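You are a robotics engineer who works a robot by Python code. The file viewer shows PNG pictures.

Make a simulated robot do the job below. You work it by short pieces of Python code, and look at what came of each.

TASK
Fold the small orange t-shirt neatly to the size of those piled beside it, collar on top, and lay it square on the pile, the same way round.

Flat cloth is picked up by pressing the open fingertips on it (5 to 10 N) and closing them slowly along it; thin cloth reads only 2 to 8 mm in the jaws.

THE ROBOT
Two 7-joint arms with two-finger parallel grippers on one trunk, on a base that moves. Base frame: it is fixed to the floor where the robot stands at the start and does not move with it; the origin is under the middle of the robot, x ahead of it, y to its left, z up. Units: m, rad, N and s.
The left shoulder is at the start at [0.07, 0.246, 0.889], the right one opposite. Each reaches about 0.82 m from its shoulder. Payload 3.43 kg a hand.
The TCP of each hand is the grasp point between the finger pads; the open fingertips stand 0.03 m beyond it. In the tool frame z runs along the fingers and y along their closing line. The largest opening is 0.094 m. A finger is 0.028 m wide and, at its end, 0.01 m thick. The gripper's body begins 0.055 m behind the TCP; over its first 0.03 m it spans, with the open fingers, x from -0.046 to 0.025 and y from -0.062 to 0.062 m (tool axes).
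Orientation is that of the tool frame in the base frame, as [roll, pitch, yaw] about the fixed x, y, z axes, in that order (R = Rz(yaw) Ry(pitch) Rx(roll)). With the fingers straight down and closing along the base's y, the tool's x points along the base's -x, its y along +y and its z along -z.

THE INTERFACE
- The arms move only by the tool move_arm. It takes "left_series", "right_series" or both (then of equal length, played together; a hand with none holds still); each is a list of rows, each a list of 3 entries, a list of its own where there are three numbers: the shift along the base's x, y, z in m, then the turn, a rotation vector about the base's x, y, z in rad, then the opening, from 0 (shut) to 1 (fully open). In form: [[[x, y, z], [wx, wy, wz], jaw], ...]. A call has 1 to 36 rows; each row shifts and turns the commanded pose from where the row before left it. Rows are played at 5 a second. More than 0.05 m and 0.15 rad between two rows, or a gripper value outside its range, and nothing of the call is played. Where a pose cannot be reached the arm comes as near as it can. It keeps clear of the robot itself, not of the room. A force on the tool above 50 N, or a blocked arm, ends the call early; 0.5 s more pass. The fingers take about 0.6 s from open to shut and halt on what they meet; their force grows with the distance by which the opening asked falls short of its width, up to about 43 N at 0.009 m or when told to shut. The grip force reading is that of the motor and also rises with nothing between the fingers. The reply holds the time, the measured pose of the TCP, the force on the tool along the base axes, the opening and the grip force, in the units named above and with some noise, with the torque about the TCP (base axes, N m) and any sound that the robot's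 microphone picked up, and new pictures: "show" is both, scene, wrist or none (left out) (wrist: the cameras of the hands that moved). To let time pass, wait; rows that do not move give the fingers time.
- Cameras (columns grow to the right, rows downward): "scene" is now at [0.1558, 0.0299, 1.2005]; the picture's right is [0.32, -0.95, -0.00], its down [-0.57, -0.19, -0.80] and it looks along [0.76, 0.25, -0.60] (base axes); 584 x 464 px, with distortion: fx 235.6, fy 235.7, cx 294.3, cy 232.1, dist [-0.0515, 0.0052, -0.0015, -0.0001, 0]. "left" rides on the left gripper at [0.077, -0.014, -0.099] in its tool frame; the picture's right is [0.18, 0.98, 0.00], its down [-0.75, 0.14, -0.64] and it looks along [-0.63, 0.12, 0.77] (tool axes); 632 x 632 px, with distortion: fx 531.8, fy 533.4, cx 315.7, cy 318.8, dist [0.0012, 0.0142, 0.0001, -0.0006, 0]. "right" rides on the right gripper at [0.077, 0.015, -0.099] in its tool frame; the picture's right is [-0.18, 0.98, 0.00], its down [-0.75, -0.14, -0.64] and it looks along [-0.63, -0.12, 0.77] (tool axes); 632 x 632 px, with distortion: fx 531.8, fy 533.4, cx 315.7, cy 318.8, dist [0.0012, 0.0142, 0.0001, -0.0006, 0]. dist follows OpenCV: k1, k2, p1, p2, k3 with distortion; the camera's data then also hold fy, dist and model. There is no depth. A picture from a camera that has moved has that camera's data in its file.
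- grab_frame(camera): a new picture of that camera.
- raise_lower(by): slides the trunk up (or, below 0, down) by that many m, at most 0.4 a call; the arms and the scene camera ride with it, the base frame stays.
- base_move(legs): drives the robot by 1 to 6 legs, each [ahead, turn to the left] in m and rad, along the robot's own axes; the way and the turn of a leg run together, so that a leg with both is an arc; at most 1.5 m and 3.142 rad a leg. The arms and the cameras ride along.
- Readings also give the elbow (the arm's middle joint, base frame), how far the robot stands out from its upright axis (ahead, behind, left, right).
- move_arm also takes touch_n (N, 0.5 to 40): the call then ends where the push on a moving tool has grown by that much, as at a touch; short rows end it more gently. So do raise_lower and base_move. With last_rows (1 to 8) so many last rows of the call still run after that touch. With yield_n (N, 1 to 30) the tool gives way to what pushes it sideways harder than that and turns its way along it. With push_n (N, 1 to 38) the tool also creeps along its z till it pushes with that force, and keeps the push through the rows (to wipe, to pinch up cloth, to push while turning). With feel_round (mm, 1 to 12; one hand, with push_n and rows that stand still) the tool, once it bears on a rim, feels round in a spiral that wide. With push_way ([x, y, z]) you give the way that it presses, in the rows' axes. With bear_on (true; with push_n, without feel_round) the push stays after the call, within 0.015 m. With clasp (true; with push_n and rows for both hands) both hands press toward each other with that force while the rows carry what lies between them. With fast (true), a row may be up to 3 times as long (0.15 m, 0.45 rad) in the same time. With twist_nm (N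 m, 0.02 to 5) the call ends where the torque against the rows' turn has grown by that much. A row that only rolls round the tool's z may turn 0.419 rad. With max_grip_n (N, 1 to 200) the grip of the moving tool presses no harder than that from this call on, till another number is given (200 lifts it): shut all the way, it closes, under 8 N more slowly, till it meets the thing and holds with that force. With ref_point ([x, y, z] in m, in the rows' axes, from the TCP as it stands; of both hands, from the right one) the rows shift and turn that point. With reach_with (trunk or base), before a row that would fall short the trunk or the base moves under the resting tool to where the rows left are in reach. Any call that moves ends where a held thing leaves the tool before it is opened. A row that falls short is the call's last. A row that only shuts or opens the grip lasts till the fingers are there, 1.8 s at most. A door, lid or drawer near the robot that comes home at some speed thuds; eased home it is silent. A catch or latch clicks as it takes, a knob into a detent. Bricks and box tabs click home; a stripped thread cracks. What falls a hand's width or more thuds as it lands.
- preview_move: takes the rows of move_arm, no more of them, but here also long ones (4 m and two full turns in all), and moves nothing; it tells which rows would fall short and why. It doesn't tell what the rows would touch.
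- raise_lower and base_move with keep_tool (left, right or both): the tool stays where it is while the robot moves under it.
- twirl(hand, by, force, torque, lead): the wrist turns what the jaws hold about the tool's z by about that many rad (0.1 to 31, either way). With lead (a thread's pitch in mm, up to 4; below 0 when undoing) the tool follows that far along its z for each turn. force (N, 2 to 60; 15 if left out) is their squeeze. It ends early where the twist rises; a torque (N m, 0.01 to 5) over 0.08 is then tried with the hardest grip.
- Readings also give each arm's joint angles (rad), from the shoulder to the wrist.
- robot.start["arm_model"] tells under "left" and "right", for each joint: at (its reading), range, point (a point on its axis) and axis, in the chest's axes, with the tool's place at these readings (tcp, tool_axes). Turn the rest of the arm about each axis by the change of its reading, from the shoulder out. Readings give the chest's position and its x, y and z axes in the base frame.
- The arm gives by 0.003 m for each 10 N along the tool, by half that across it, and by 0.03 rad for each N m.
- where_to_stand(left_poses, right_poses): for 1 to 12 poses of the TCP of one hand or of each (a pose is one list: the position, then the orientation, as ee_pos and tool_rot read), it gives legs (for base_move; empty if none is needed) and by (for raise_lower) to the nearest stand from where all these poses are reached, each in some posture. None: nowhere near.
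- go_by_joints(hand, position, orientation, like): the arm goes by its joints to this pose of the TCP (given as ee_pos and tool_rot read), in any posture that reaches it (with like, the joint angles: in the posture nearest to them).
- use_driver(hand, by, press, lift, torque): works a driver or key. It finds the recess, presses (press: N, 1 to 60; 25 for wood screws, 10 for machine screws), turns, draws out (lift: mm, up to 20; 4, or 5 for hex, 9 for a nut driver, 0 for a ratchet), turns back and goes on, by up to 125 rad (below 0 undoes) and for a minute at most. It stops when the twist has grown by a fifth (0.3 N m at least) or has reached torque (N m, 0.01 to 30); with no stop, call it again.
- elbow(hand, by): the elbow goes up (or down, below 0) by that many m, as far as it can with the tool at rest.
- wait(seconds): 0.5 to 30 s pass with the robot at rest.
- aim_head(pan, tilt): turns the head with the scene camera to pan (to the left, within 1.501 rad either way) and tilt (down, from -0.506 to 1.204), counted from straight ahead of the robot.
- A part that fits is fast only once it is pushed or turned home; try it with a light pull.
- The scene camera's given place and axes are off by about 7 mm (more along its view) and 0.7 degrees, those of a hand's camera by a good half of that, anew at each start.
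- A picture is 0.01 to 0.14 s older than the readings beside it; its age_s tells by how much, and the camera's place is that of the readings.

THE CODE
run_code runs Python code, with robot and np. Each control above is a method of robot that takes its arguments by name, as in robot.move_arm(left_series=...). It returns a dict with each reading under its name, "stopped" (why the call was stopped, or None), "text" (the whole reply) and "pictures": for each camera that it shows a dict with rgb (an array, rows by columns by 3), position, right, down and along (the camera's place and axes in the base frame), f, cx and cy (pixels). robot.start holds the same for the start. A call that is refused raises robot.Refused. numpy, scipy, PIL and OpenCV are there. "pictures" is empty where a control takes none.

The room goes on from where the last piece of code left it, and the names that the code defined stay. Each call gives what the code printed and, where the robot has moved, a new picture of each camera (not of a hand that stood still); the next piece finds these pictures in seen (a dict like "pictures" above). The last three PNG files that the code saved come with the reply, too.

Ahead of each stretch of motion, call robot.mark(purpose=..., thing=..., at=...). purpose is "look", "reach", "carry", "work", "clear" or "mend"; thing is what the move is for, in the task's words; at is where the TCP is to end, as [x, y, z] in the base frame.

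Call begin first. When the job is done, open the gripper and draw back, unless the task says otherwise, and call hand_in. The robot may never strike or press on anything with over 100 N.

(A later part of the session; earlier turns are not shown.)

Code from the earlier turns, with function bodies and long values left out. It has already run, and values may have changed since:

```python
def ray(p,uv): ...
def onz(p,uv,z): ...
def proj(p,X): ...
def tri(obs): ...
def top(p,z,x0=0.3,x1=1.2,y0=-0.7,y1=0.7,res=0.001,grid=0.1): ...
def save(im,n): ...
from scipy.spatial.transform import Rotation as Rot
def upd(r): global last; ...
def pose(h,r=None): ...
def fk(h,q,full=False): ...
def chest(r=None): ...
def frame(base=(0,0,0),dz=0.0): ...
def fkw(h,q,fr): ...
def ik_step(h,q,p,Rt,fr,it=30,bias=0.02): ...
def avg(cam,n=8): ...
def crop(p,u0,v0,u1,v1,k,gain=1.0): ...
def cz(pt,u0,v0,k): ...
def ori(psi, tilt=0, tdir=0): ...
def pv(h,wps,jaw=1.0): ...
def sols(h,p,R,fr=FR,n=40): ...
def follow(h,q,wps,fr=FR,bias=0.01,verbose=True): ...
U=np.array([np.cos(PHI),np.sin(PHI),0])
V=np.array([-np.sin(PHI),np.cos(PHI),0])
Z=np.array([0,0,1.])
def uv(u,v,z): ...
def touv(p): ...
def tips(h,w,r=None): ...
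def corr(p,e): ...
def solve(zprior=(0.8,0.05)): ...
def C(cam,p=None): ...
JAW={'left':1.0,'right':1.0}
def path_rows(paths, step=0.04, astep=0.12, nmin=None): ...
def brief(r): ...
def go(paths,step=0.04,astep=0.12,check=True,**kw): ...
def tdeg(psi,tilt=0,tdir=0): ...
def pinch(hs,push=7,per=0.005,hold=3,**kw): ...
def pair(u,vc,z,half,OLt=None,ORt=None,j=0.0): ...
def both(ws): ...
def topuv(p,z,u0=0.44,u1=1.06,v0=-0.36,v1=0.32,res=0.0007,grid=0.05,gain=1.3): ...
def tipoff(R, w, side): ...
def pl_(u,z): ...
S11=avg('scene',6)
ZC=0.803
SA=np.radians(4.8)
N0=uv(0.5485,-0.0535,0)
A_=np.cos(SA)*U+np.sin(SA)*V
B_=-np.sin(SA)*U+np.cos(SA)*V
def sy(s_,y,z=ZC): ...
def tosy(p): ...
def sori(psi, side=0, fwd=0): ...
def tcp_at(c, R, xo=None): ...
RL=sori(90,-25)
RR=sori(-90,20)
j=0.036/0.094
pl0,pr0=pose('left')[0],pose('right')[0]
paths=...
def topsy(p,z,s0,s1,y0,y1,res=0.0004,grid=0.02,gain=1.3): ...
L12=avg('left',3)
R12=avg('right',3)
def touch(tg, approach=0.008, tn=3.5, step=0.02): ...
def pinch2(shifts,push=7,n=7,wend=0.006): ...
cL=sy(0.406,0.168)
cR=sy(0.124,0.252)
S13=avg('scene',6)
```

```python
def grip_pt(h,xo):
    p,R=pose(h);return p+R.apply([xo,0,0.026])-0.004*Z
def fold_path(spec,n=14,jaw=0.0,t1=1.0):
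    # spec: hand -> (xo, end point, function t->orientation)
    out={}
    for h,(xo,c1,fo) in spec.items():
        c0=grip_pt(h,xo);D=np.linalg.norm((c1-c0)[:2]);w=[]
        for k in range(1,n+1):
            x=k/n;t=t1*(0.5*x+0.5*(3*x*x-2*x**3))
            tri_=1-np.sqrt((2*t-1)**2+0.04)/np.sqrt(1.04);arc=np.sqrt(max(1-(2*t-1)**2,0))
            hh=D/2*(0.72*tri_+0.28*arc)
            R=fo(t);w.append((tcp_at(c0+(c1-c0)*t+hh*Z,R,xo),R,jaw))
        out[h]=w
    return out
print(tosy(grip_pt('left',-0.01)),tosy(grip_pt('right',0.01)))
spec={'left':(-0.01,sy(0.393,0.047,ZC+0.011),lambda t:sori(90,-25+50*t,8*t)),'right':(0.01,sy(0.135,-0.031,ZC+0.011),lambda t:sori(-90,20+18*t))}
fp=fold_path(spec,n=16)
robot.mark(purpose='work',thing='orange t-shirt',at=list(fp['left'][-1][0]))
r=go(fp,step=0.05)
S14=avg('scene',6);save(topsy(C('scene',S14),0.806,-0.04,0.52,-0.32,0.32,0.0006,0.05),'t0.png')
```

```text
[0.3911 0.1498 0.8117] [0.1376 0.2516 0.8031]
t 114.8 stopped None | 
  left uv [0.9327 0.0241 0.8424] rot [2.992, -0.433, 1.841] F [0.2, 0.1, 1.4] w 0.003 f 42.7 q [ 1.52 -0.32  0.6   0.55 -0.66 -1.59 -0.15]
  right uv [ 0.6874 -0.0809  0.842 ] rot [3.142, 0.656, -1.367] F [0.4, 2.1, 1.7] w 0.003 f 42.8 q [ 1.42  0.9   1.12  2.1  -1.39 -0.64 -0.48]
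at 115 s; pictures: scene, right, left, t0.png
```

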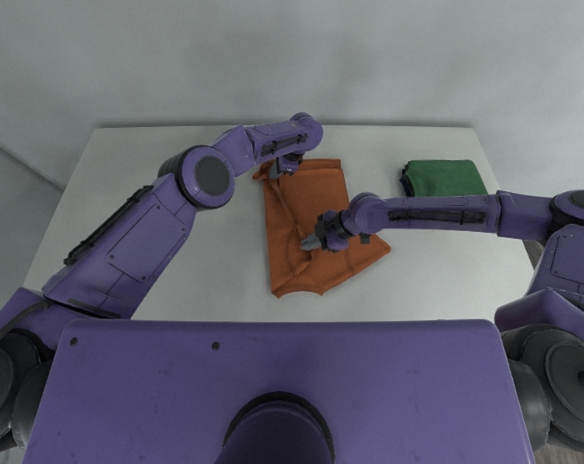

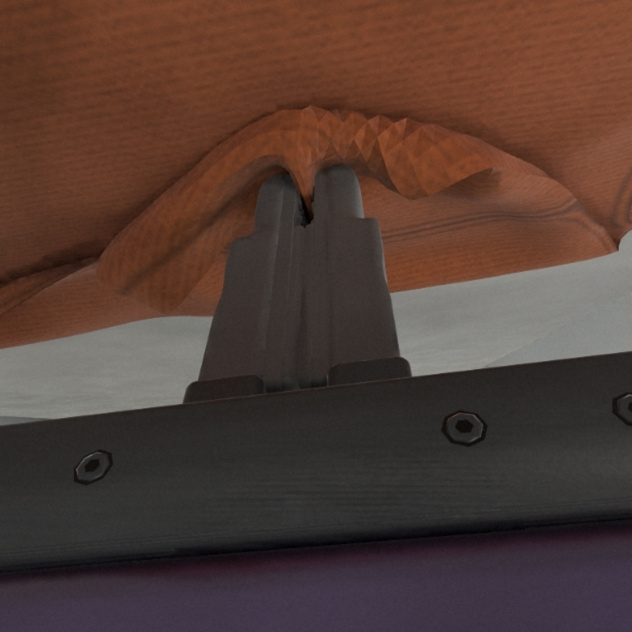

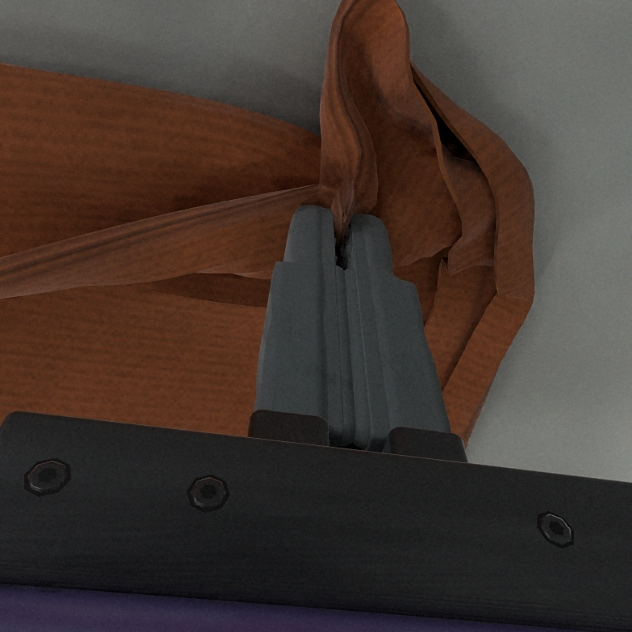

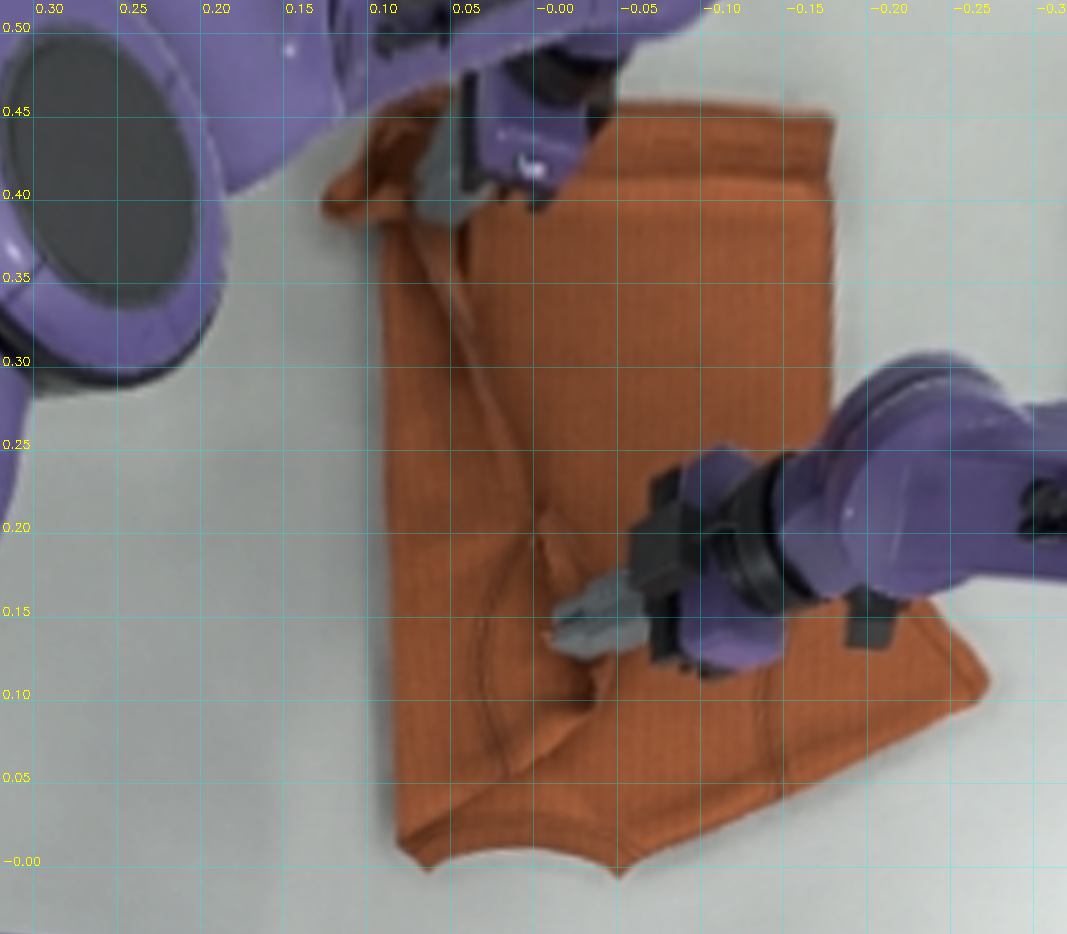

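```python
p,R=pose('left');R2=sori(90,-10,5)
tg=tcp_at(sy(0.40,0.125,0.885),R2,0)
robot.mark(purpose='mend',thing='orange t-shirt',at=list(tg))
r=go({'left':[(p+0.002*Z,R,0.33),(p+0.045*Z-0.005*B_,sori(90,15,8),0.4),(tg,R2,0.5)]},step=[0.001,0.015,0.025])
L15=avg('left',3);S15=avg('scene',6);save(crop(S15,235,140,315,210,12,1.5),'c0.png');save(crop(L15,150,0,550,400,2,2.4),'c1.png')
```

```text
t 117.5 stopped None | 
  left uv [0.9339 0.1093 0.9144] rot [3.053, 0.169, 1.759] F [0.5, 0.4, 0.6] w 0.048 f 0.1 q [ 1.87  0.38  0.83  1.32 -0.74 -1.04 -0.55]
  right uv [ 0.6873 -0.0808  0.8419] rot [3.14, 0.655, -1.368] F [0.1, 1.1, 1.4] w 0.003 f 42.7 q [ 1.42  0.9   1.12  2.1  -1.4  -0.64 -0.48]
at 117 s; pictures: scene, left, c0.png, c1.png
```

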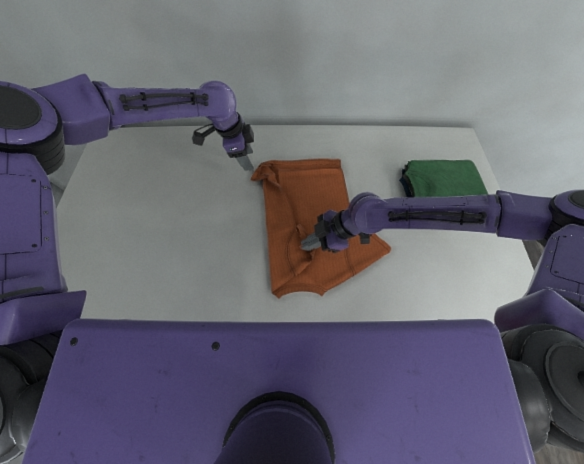

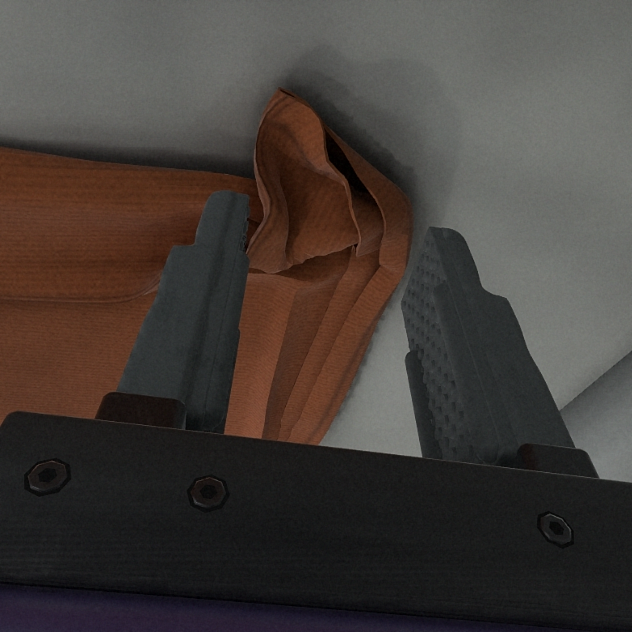

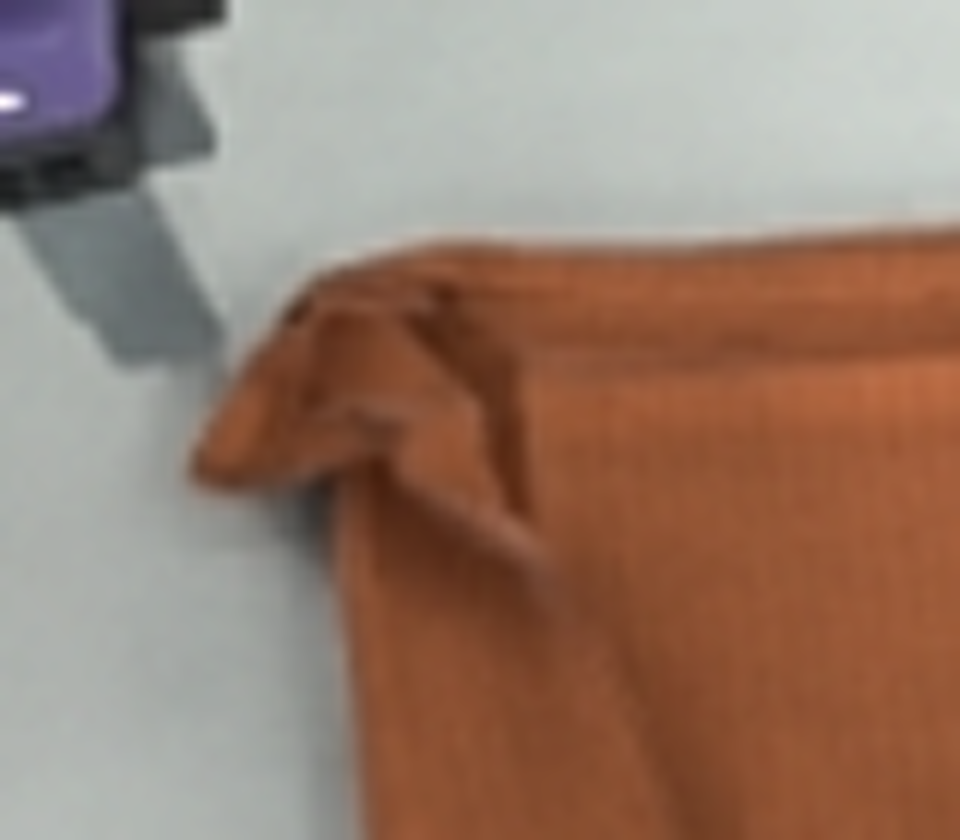

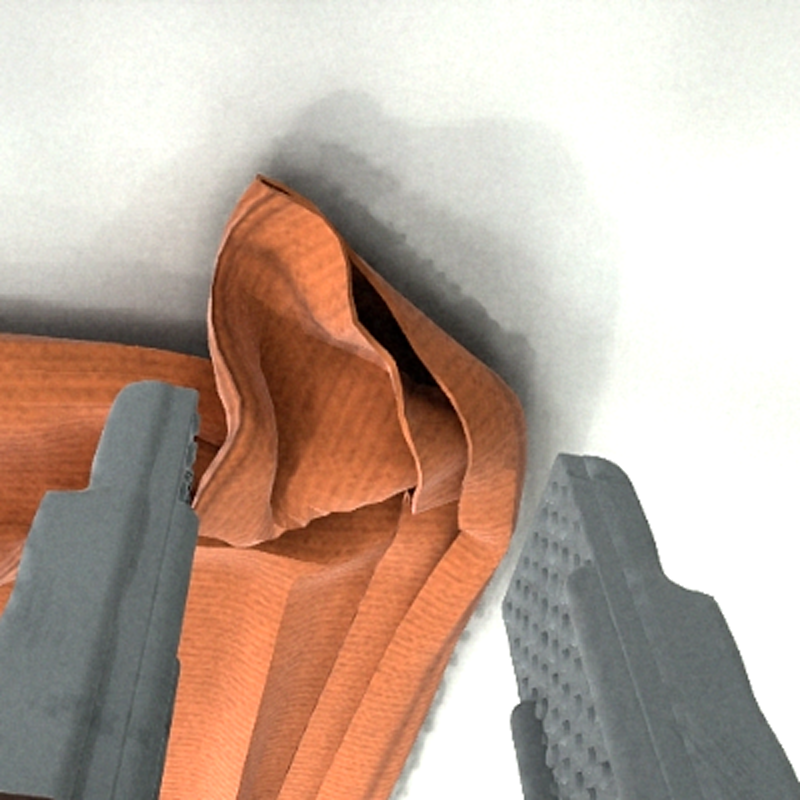

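```python
Lc,Sc=C('left',L15),C('scene',S15)
for nm,a,b in [('tip',(279.5,88),(192,475)),('rim',(256,160),(365,405)),('hemrim',(327,155),(310,310))]:
    X,e=tri([(Lc,a),(Sc,cz(b,235,140,12))]);print(nm,tosy(X),e)
for z in(0.805,0.815,0.825,0.835):print(z,tosy(onz(Lc,[(279.5,88),(256,130),(322,125),(256,160),(327,155)],z))[:,:2].ravel())
save(topsy(Sc,0.806,-0.04,0.52,-0.32,0.32,0.0006,0.05),'t0.png')
```

```text
tip [0.3864 0.1317 0.8088] [array([1.3, 2.3]), array([-0.2,  0.2])]
rim [0.3897 0.0911 0.8127] [array([19.7, 31.1]), array([-2.5,  3.7])]
hemrim [0.4162 0.1034 0.8211] [array([20.1, 31.5]), array([-2.1,  3.8])]
0.805 [0.3861 0.1305 0.3794 0.1127 0.4042 0.1186 0.3807 0.0994 0.4088 0.1059]
0.815 [0.3853 0.1355 0.3789 0.1186 0.4025 0.1242 0.3801 0.106  0.4068 0.1122]
0.825 [0.3845 0.1405 0.3785 0.1245 0.4007 0.1298 0.3796 0.1127 0.4048 0.1185]
0.835 [0.3837 0.1455 0.378  0.1304 0.399  0.1354 0.3791 0.1193 0.4028 0.1248]
at 117 s; pictures: t0.png
```

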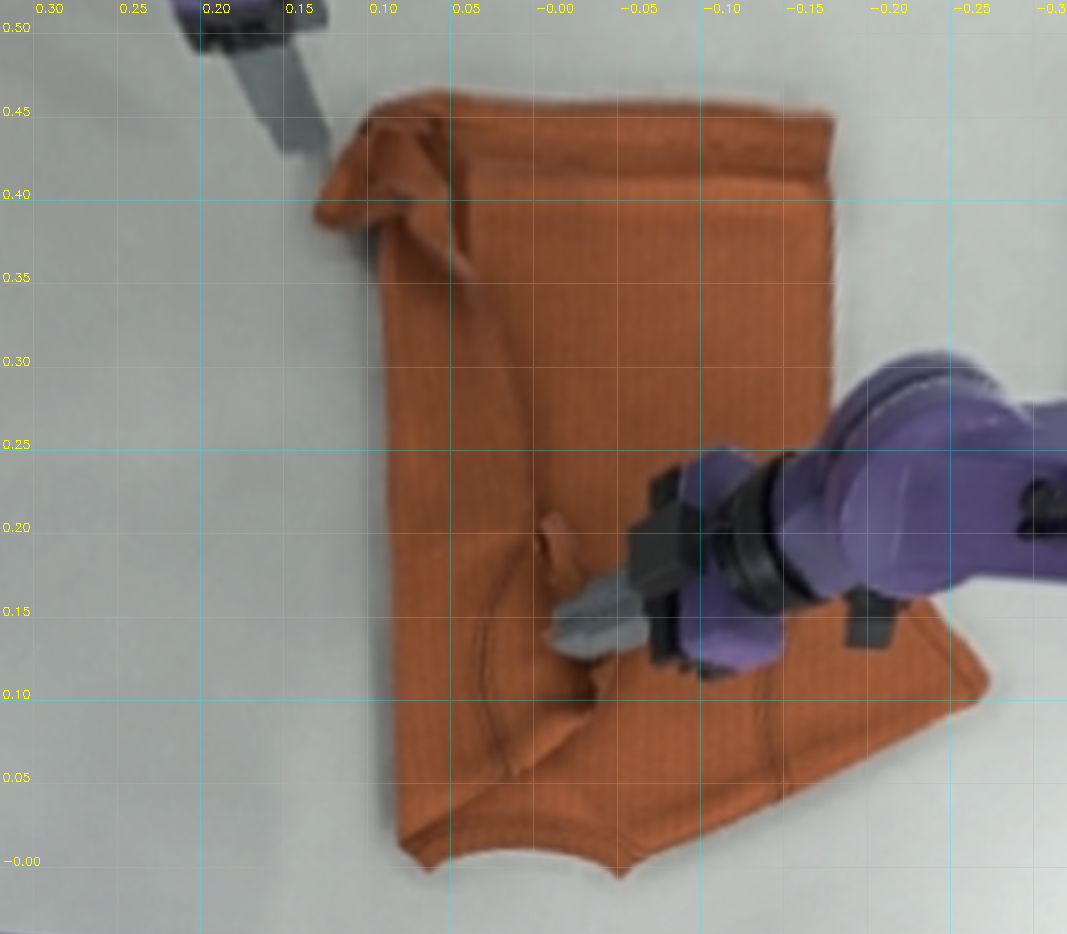

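```python
R2=sori(108,-8,0);c=sy(0.392,0.1255,0.8025)
tg=tcp_at(c,R2,0)
robot.mark(purpose='mend',thing='orange t-shirt',at=list(tg))
go({'left':[(tg+0.035*Z,R2,0.48),(tg+0.008*Z,R2,0.48),(tg,R2,0.48)]},step=[0.02,0.014,0.004])
r=go({'left':[(tg-0.0003*Z,R2,0.06),(tg-0.0003*Z,R2,0.0)]},step=[0.0002,0.01],check=False)
```

```text
t 119.3 stopped None | 
  left uv [0.928  0.1074 0.8331] rot [-3.096, 0.138, 2.086] F [-0.3, 0.2, 2.7] w 0.0449 f 0.0 q [ 1.69  0.27  0.78  1.12 -0.65 -1.02 -0.34]
  right uv [ 0.6871 -0.0811  0.842 ] rot [-3.142, 0.656, -1.368] F [-0.3, 1.8, 1.6] w 0.003 f 43.1 q [ 1.42  0.9   1.12  2.1  -1.39 -0.64 -0.48]
t 127.4 stopped None | 
  left uv [0.9282 0.1082 0.832 ] rot [-3.101, 0.131, 2.086] F [0.1, 0.0, 4.2] w 0.0032 f 43.0 q [ 1.69  0.27  0.77  1.12 -0.65 -1.02 -0.34]
  right uv [ 0.6871 -0.0811  0.8419] rot [-3.142, 0.656, -1.368] F [0.0, 1.6, 1.6] w 0.003 f 43.6 q [ 1.42  0.9   1.12  2.1  -1.4  -0.64 -0.48]
at 127 s; pictures: scene, left
```

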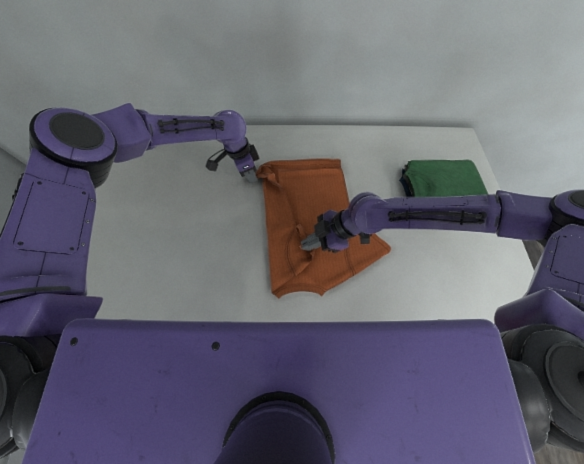

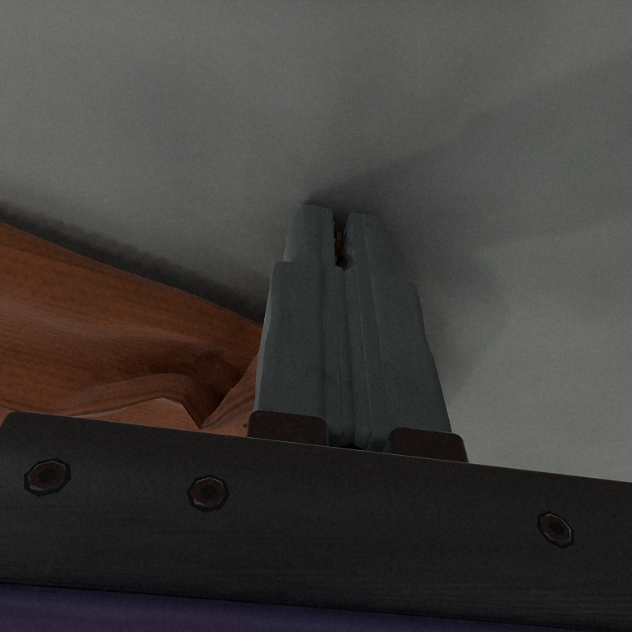

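```python
print(tosy(grip_pt('left',-0.01)),tosy(grip_pt('right',0.01)))
def W(h,s_,y,hh,R,xo,j=0.0): return (tcp_at(sy(s_,y,ZC+hh),R,xo),R,j)
paths={'left':[W('left',0.402,0.114,0.018,sori(108,-6,3),-0.01),W('left',0.42,0.108,0.04,sori(110,-3,7),-0.01),W('left',0.445,0.098,0.054,sori(112,0,12),-0.01),W('left',0.455,0.08,0.048,sori(113,3,14),-0.01),W('left',0.461,0.055,0.028,sori(115,5,16),-0.01),W('left',0.463,0.04,0.014,sori(115,5,16),-0.01)],
 'right':[W('right',0.134,0.0,0.036,sori(-90,37),0.01),W('right',0.132,0.07,0.085,sori(-90,34),0.01),W('right',0.13,0.114,0.108,sori(-90,32),0.01),W('right',0.129,0.085,0.085,sori(-90,34),0.01),W('right',0.128,0.03,0.036,sori(-90,38),0.01),W('right',0.128,0.002,0.012,sori(-90,40),0.01)]}
robot.mark(purpose='mend',thing='orange t-shirt',at=list(paths['left'][-1][0]))
r=go(paths,step=[0.014,0.022,0.018,0.014,0.019,0.013])
S16=avg('scene',6);save(topsy(C('scene',S16),0.806,-0.04,0.52,-0.32,0.32,0.0006,0.05),'t0.png')
```

```text
[0.395  0.1164 0.8036] [ 0.1358 -0.0312  0.8112]
t 132.2 stopped None | 
  left uv [0.9949 0.0309 0.844 ] rot [2.854, 0.037, 2.215] F [0.0, -0.1, 0.7] w 0.0032 f 43.0 q [ 1.59 -0.16  0.64  0.66 -0.75 -1.09  0.01]
  right uv [ 0.6777 -0.0492  0.8456] rot [-3.136, 0.698, -1.365] F [0.0, 1.6, 0.8] w 0.003 f 42.8 q [ 1.43  0.82  1.1   2.11 -1.48 -0.56 -0.38]
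at 132 s; pictures: scene, right, left, t0.png
```

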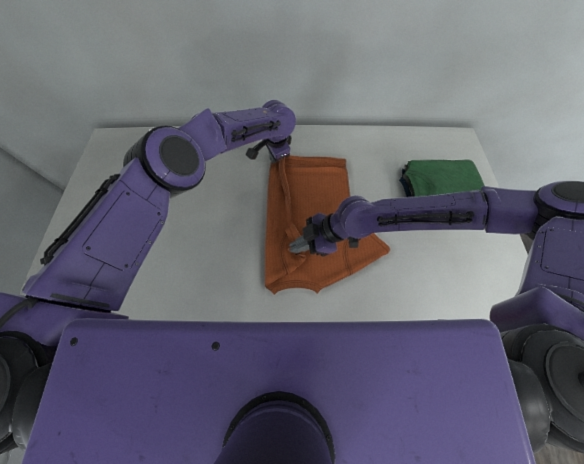

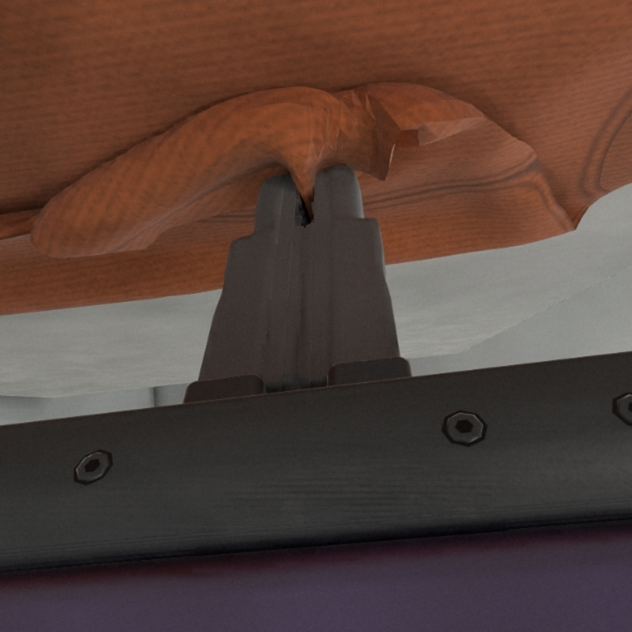

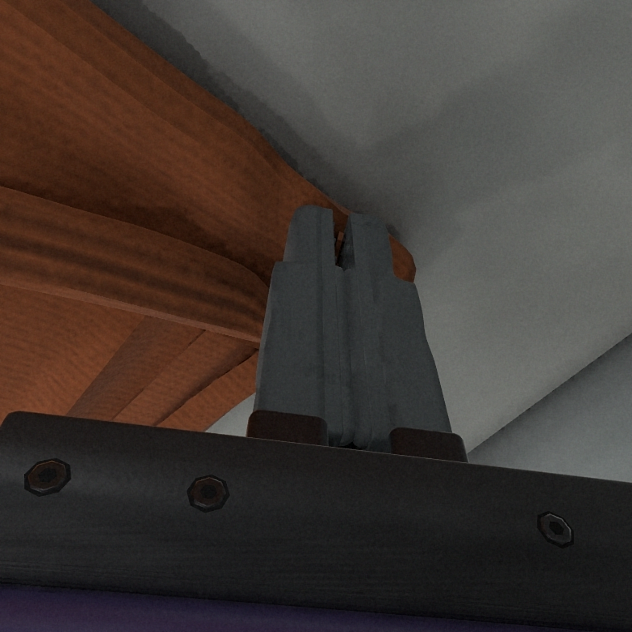

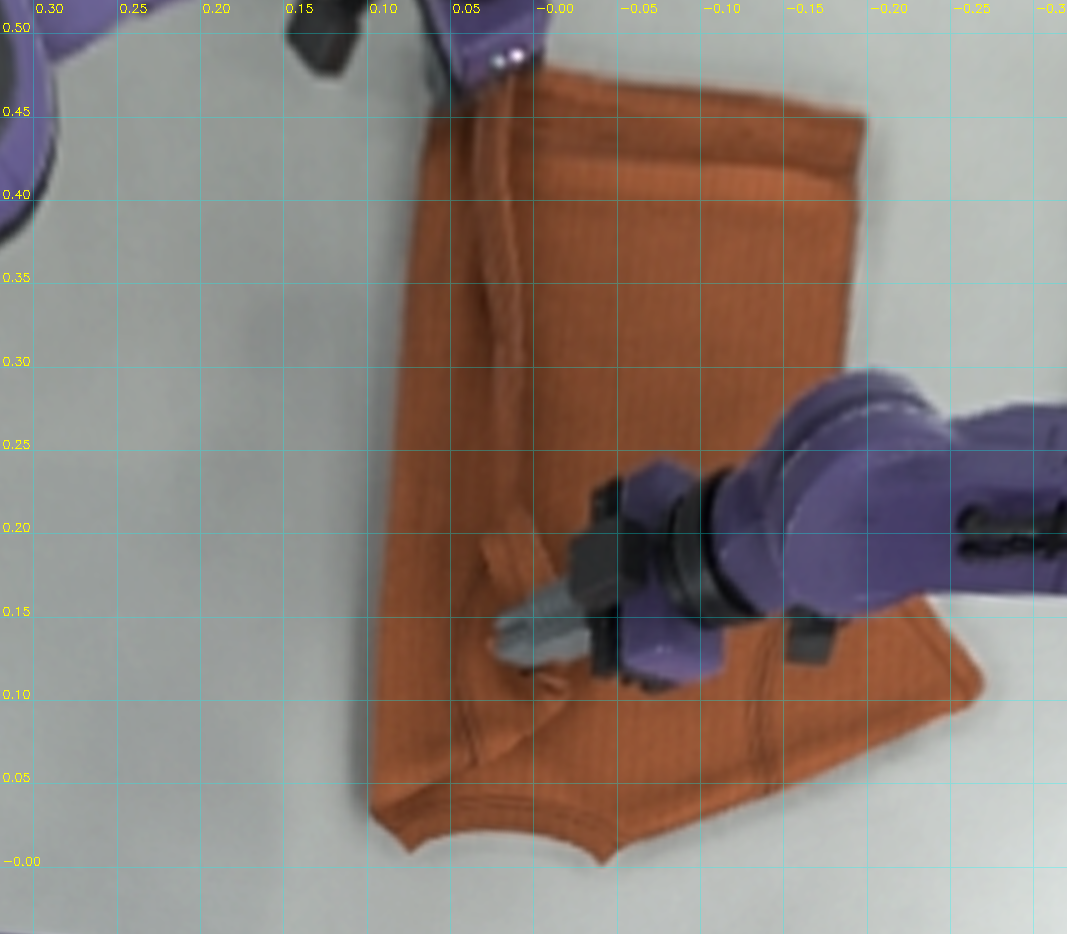

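```python
paths={'left':[W('left',0.462,0.022,0.014,sori(112,5,18),-0.01),W('left',0.462,0.018,0.013,sori(112,5,18),-0.01,0.25),W('left',0.461,-0.025,0.011,sori(108,0,21),-0.01,0.28),W('left',0.455,-0.03,0.05,sori(104,-3,20),-0.01,0.3)],
 'right':[W('right',0.128,-0.034,0.013,sori(-90,44),0.01),W('right',0.128,-0.04,0.012,sori(-90,44),0.01,0.25),W('right',0.124,-0.10,0.010,sori(-90,40),0.01,0.28),W('right',0.124,-0.115,0.05,sori(-90,30),0.01,0.3)]}
robot.mark(purpose='clear',thing='orange t-shirt',at=list(paths['left'][-1][0]))
r=go(paths,step=[0.009,0.002,0.011,0.016])
S17=avg('scene',6);save(topsy(C('scene',S17),0.806,-0.04,0.52,-0.32,0.32,0.0006,0.05),'t0.png')
```

```text
t 136.4 stopped None | 
  left uv [ 0.9928 -0.0366  0.8795] rot [2.813, 0.133, 1.983] F [0.8, -0.1, -0.3] w 0.0268 f 0.1 q [ 1.68 -0.2   0.67  0.75 -0.78 -0.95 -0.14]
  right uv [ 0.6821 -0.1626  0.8838] rot [3.142, 0.527, -1.374] F [-0.2, 0.4, -0.3] w 0.0274 f 0.1 q [ 1.55  1.19  1.13  2.26 -1.28 -0.92 -0.49]
at 137 s; pictures: scene, right, left, t0.png
```

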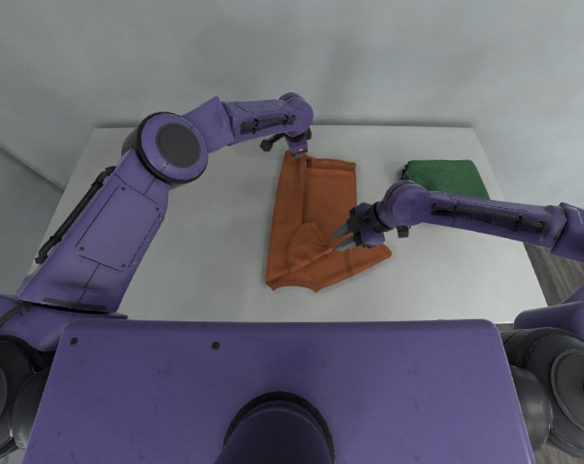

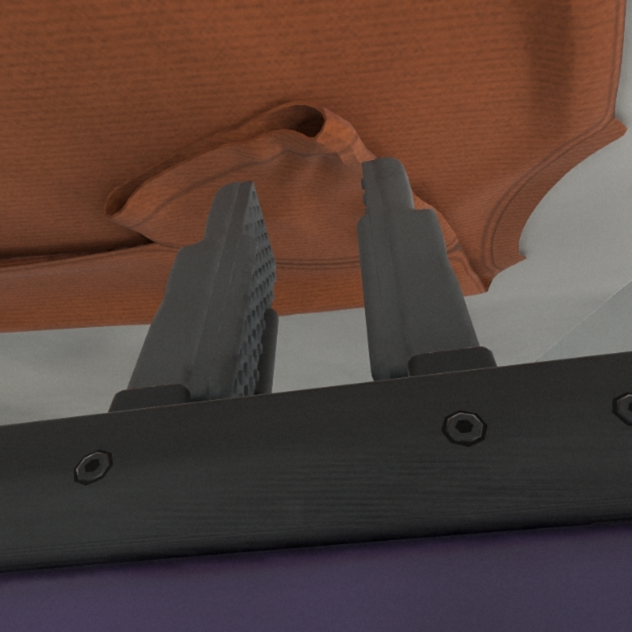

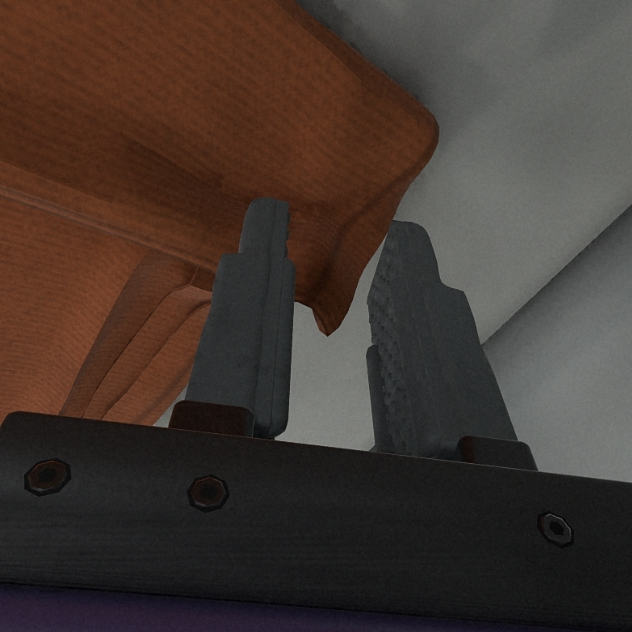

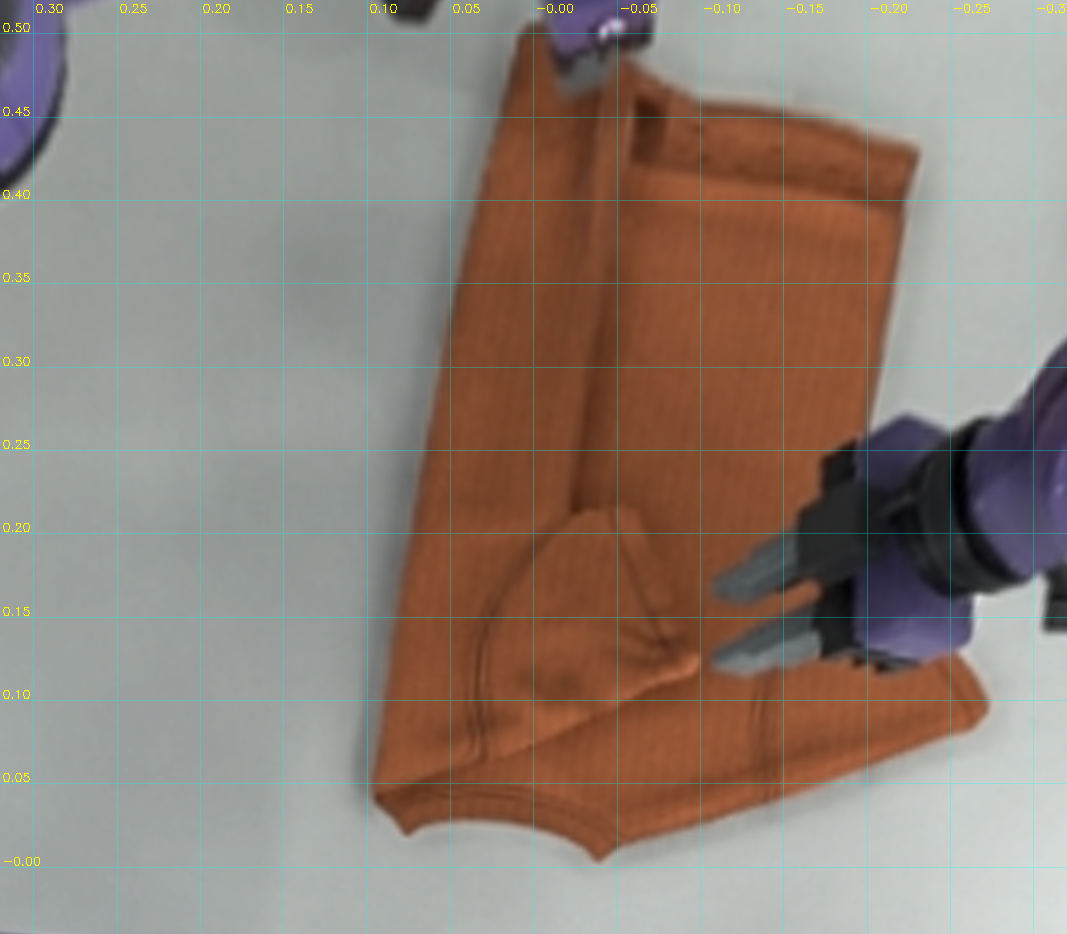

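```python
old=[sy(*p) for p in [(0.095,-0.272),(0.43,-0.231),(0.395,-0.222),(0.27,-0.201),(0.04,0.094),(0.5,0.008),(0.018,0.076),(0.003,-0.039)]]
def setframe(N,ang):
    global N0,SA,A_,B_
    N0=np.array([N[0],N[1],0]);SA=np.radians(ang);A_=np.cos(SA)*U+np.sin(SA)*V;B_=-np.sin(SA)*U+np.cos(SA)*V
setframe(sy(0.0105,0.0185),4.8-10.3)
print(tosy(np.array(old)))
RL=sori(90,-28);RR=sori(-90,22)
cL=sy(0.138,-0.243);cR=sy(0.44,-0.16)
jl,jr=0.036/0.094,0.05/0.094
pl0,pr0=pose('left')[0],pose('right')[0]
paths={'left':[(pl0+0.03*Z-0.04*A_+0.03*B_,sori(105,-5,15),0.3),(sy(0.25,0.03,0.925),sori(98,-15,5),0.33),(sy(0.15,-0.10,0.915),sori(92,-24,0),0.36),(tcp_at(cL,RL)+0.06*Z+0.035*B_,RL,jl),(tcp_at(cL,RL)+0.04*Z,RL,jl)],
       'right':[(pr0+0.025*Z-0.06*B_,sori(-88,28),0.33),(sy(0.27,-0.27,0.925),sori(-88,25),0.42),(sy(0.39,-0.21,0.915),RR,0.5),(tcp_at(cR,RR)+0.06*Z-0.01*A_,RR,jr),(tcp_at(cR,RR)+0.045*Z,RR,jr)]}
robot.mark(purpose='reach',thing='orange t-shirt',at=list(tcp_at(cL,RL)))
r=go(paths,step=[0.025,0.045,0.045,0.04,0.018])
L18=avg('left',3);R18=avg('right',3);S18=avg('scene',6)
save(topsy(C('left',L18),0.804,0.02,0.24,-0.34,-0.14,gain=2.2),'t0.png');save(topsy(C('right',R18),0.804,0.33,0.55,-0.24,0.0),'t1.png')
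save(topsy(C('scene',S18),0.806,-0.04,0.55,-0.32,0.2,0.0006,0.05),'t2.png')
```

```text
[[ 0.1351 -0.2707  0.803 ]
 [ 0.4574 -0.1705  0.803 ]
 [ 0.4213 -0.1679  0.803 ]
 [ 0.2946 -0.1696  0.803 ]
 [ 0.0155  0.0796  0.803 ]
 [ 0.4835  0.0772  0.803 ]
 [-0.0029  0.0579  0.803 ]
 [ 0.0029 -0.0579  0.803 ]]
t 140.5 stopped None | 
  left uv [ 0.6719 -0.2854  0.8746] rot [-3.14, 0.485, 1.593] F [0.9, 0.3, 1.0] w 0.0358 f 0.1 q [ 1.69 -0.37  1.04  1.33 -1.07 -0.65  0.05]
  right uv [ 0.98   -0.2365  0.8794] rot [3.138, 0.387, -1.548] F [0.1, 0.3, 1.3] w 0.0484 f 0.0 q [ 1.48  0.51  1.26  0.86 -0.63 -1.32 -0.93]
at 140 s; pictures: scene, right, left, t0.png, t1.png, t2.png
```

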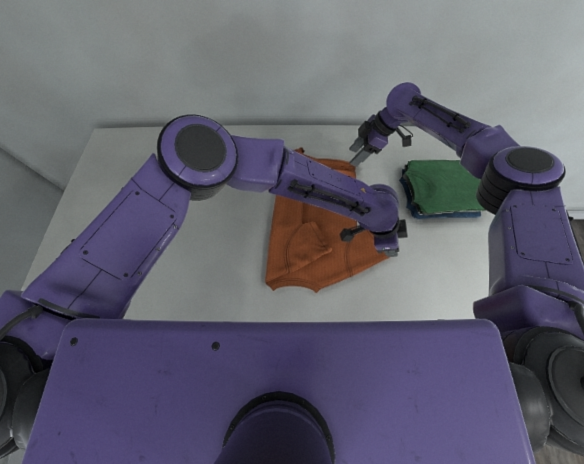

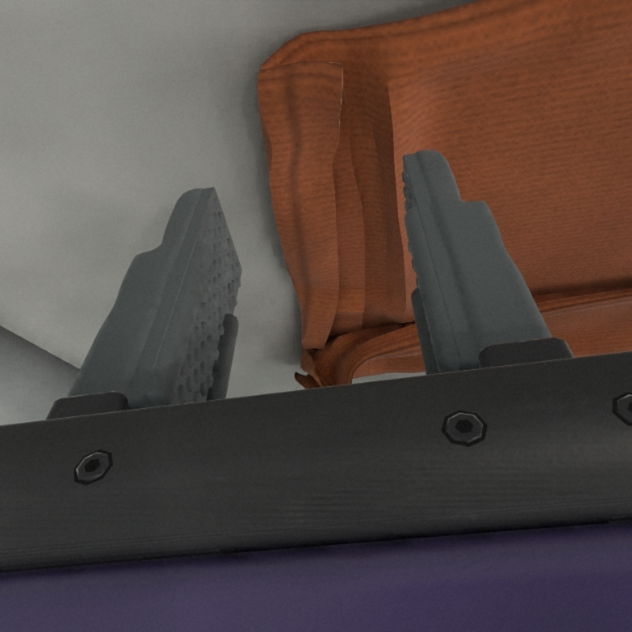

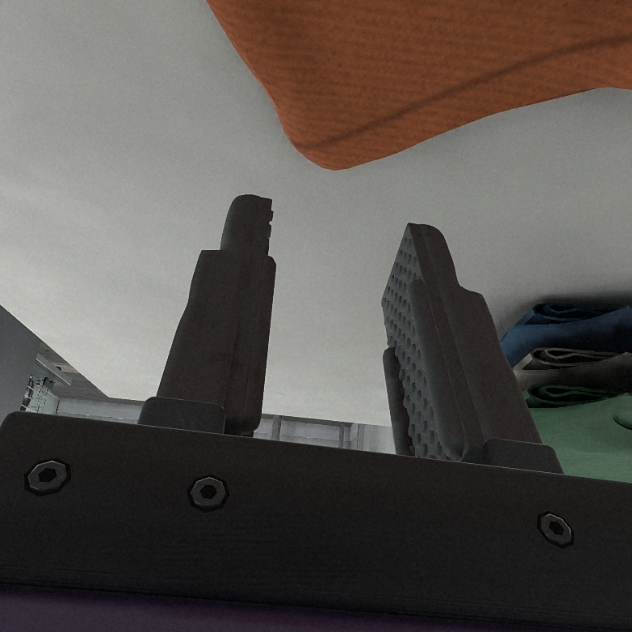

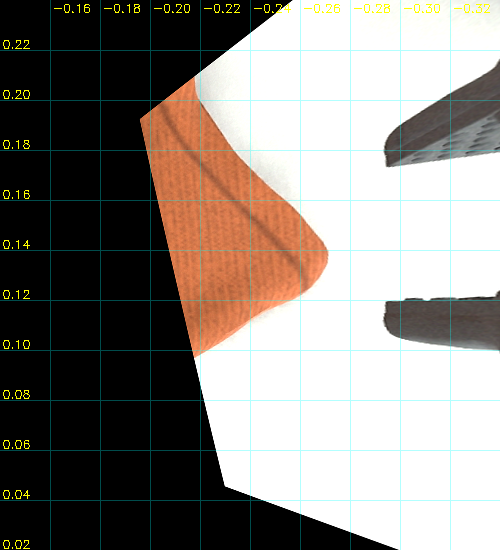

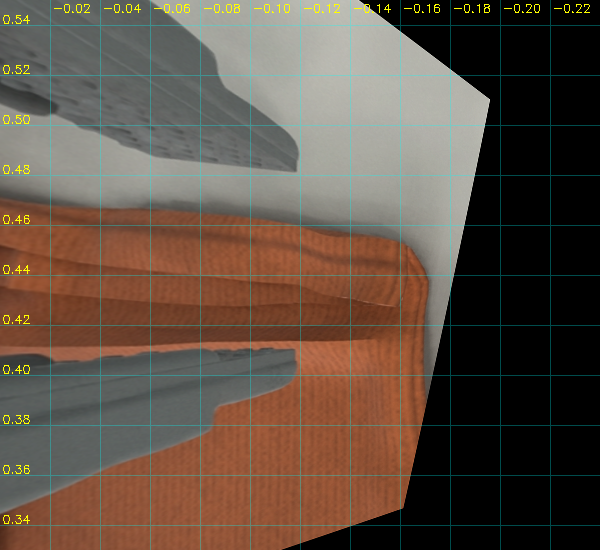

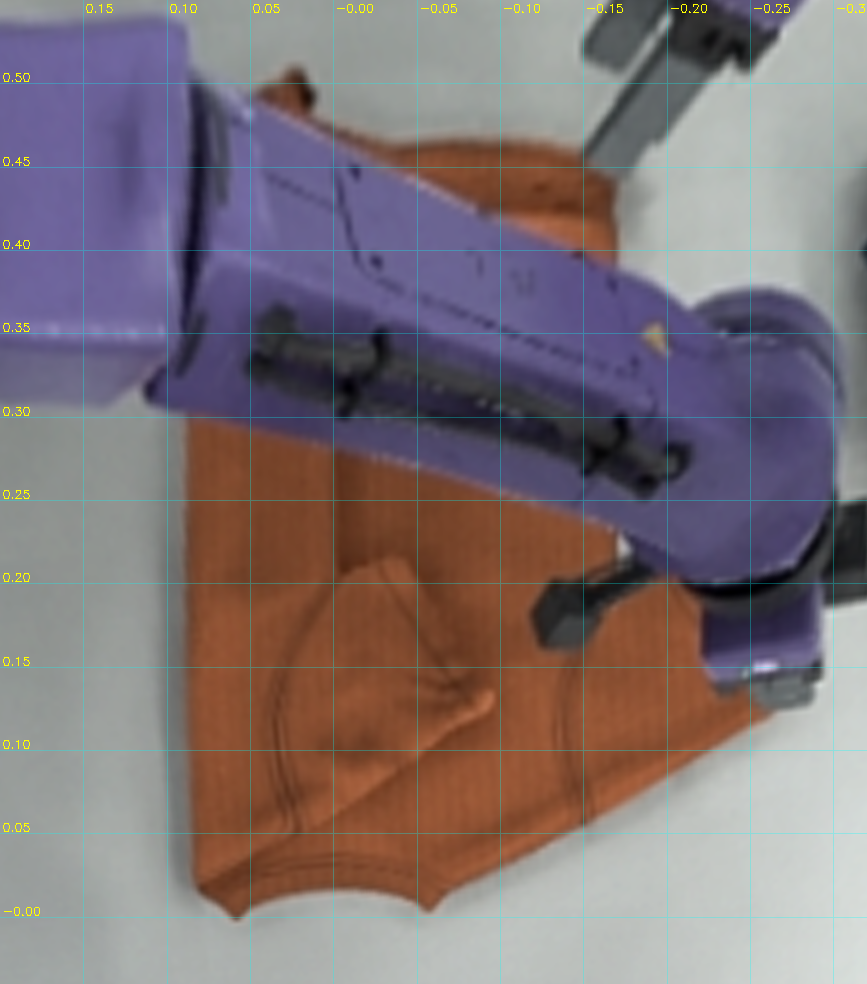

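```python
RL=sori(90,-31);cL=sy(0.141,-0.245);cR=sy(0.441,-0.161)
robot.mark(purpose='reach',thing='orange t-shirt',at=list(tcp_at(cL,RL)))
touch({'left':(tcp_at(cL,RL),RL),'right':(tcp_at(cR,RR),RR)})
print(tosy(tcp_at(cL,RL)),tosy(tcp_at(cR,RR)),tosy(pose('left')[0]),tosy(pose('right')[0]))
robot.mark(purpose='work',thing='orange t-shirt',at=list(tcp_at(cL,RL)+0.008*B_))
r=pinch2({'left':0.55*B_,'right':-0.7*A_},n=8)
S19=avg('scene',6);save(topsy(C('scene',S19),0.806,-0.04,0.55,-0.32,0.2,0.0006,0.05),'t2.png')
```

```text
t 141.5 stopped None | 
  left uv [ 0.6744 -0.2867  0.8425] rot [-3.136, 0.543, 1.595] F [0.5, 0.0, 0.9] w 0.0358 f 0.1 q [ 1.54 -0.33  1.04  1.28 -1.21 -0.61  0.03]
  right uv [ 0.9808 -0.2367  0.8431] rot [3.138, 0.387, -1.548] F [-0.5, 0.4, 0.1] w 0.0484 f 0.1 q [ 1.41  0.46  1.26  0.75 -0.62 -1.29 -1.  ]
t 143.0 stopped stopped in row 5 (left hand): the force on the tool changed by as much as was asked; the commanded pose now lies on the row's line, as far along as the tool got | 
  left uv [ 0.6748 -0.2871  0.8355] rot [-3.138, 0.543, 1.593] F [0.3, 0.1, 2.1] w 0.0358 f 0.0 q [ 1.51 -0.33  1.05  1.27 -1.24 -0.62  0.04]
  right uv [ 0.9808 -0.2369  0.8359] rot [-3.136, 0.38, -1.553] F [1.0, 1.0, 0.3] w 0.0484 f 0.1 q [ 1.4   0.45  1.25  0.76 -0.64 -1.26 -1.  ]
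[ 0.141  -0.2402  0.8344] [ 0.441  -0.1615  0.8349] [ 0.1411 -0.2405  0.8355] [ 0.4408 -0.1612  0.8359]
t 145.5 stopped None | 
  left uv [ 0.6756 -0.279   0.8352] rot [3.14, 0.546, 1.592] F [1.3, -1.4, 7.2] w 0.0029 f 43.0 q [ 1.52 -0.31  1.04  1.3  -1.25 -0.6   0.04]
  right uv [ 0.9667 -0.2353  0.8349] rot [-3.135, 0.386, -1.552] F [2.3, 0.4, 6.8] w 0.0038 f 43.5 q [ 1.42  0.52  1.23  0.88 -0.66 -1.2  -0.98]
at 146 s; pictures: scene, right, left, t2.png
```

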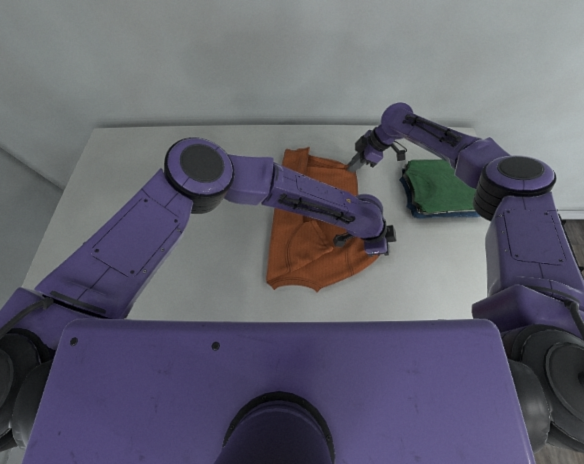

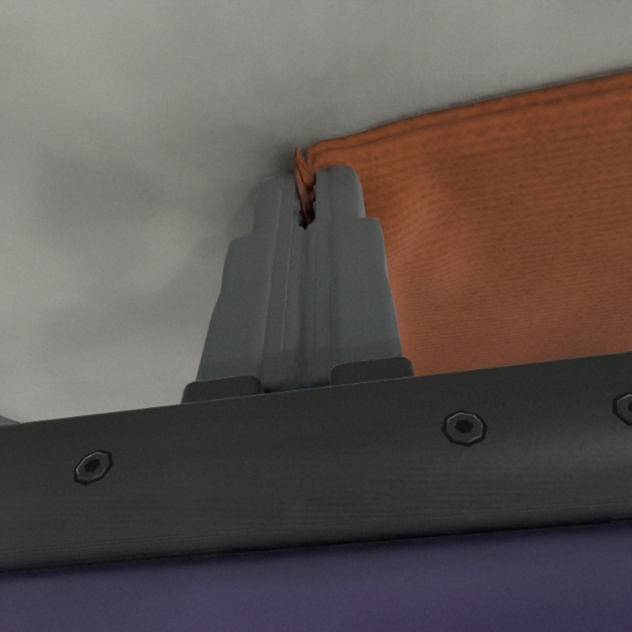

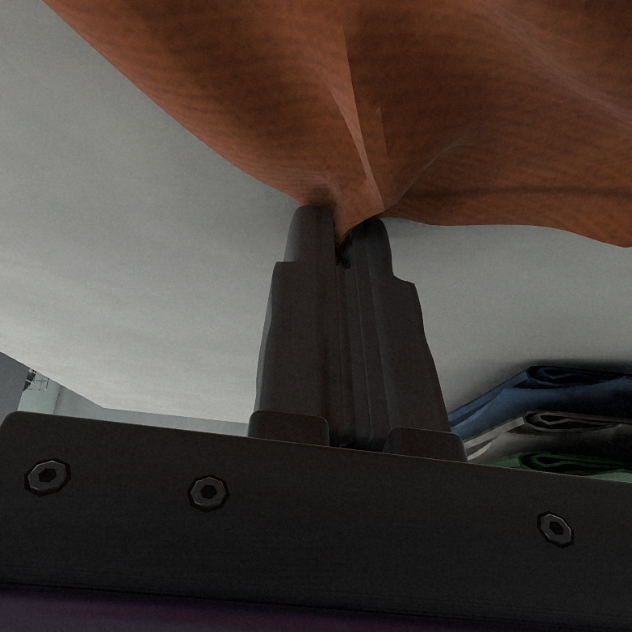

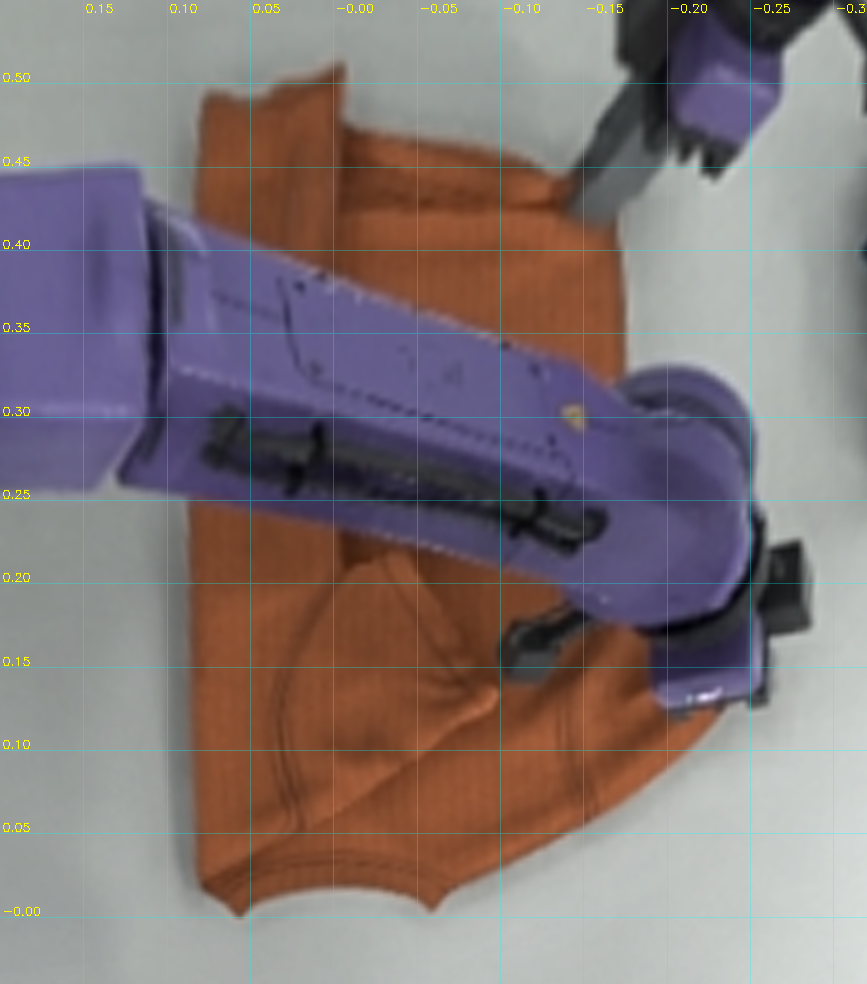

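```python
def fold_path(spec,n=14,jaw=0.0):
    out={}
    for h,(xo,c1,fo,hp) in spec.items():
        c0=grip_pt(h,xo);w=[]
        for k in range(1,n+1):
            x=k/n;t=0.5*x+0.5*(3*x*x-2*x**3)
            hh=hp*np.sin(np.pi*t)
            R=fo(t);w.append((tcp_at(c0+(c1-c0)*t+hh*Z,R,xo),R,jaw))
        out[h]=w
    return out
print(tosy(grip_pt('left',0.01)),tosy(grip_pt('right',-0.01)))
spec={'left':(0.01,sy(0.138,-0.035,ZC+0.02),lambda t:sori(90,-31-11*t),0.078),'right':(-0.01,sy(0.434,-0.075,ZC+0.018),lambda t:sori(-90,22-50*t,13*t),0.026)}
fp=fold_path(spec,n=16)
robot.mark(purpose='work',thing='orange t-shirt',at=list(fp['left'][-1][0]))
r=go(fp,step=0.05)
S20=avg('scene',6);save(topsy(C('scene',S20),0.808,-0.04,0.55,-0.32,0.2,0.0006,0.05),'t2.png')
```

```text
[ 0.1411 -0.2373  0.8038] [ 0.4269 -0.1419  0.8106]
t 149.5 stopped None | 
  left uv [ 0.6922 -0.0725  0.8499] rot [-3.14, 0.731, 1.597] F [0.9, 0.3, 0.7] w 0.0029 f 42.9 q [ 1.61  0.46  0.95  1.95 -1.44 -0.33 -0.26]
  right uv [ 0.975  -0.1466  0.8484] rot [-2.892, -0.478, -1.667] F [0.4, -0.8, 1.1] w 0.0037 f 43.2 q [ 1.52 -0.14  0.74  0.6  -0.94 -1.56 -0.18]
at 149 s; pictures: scene, right, left, t2.png
```

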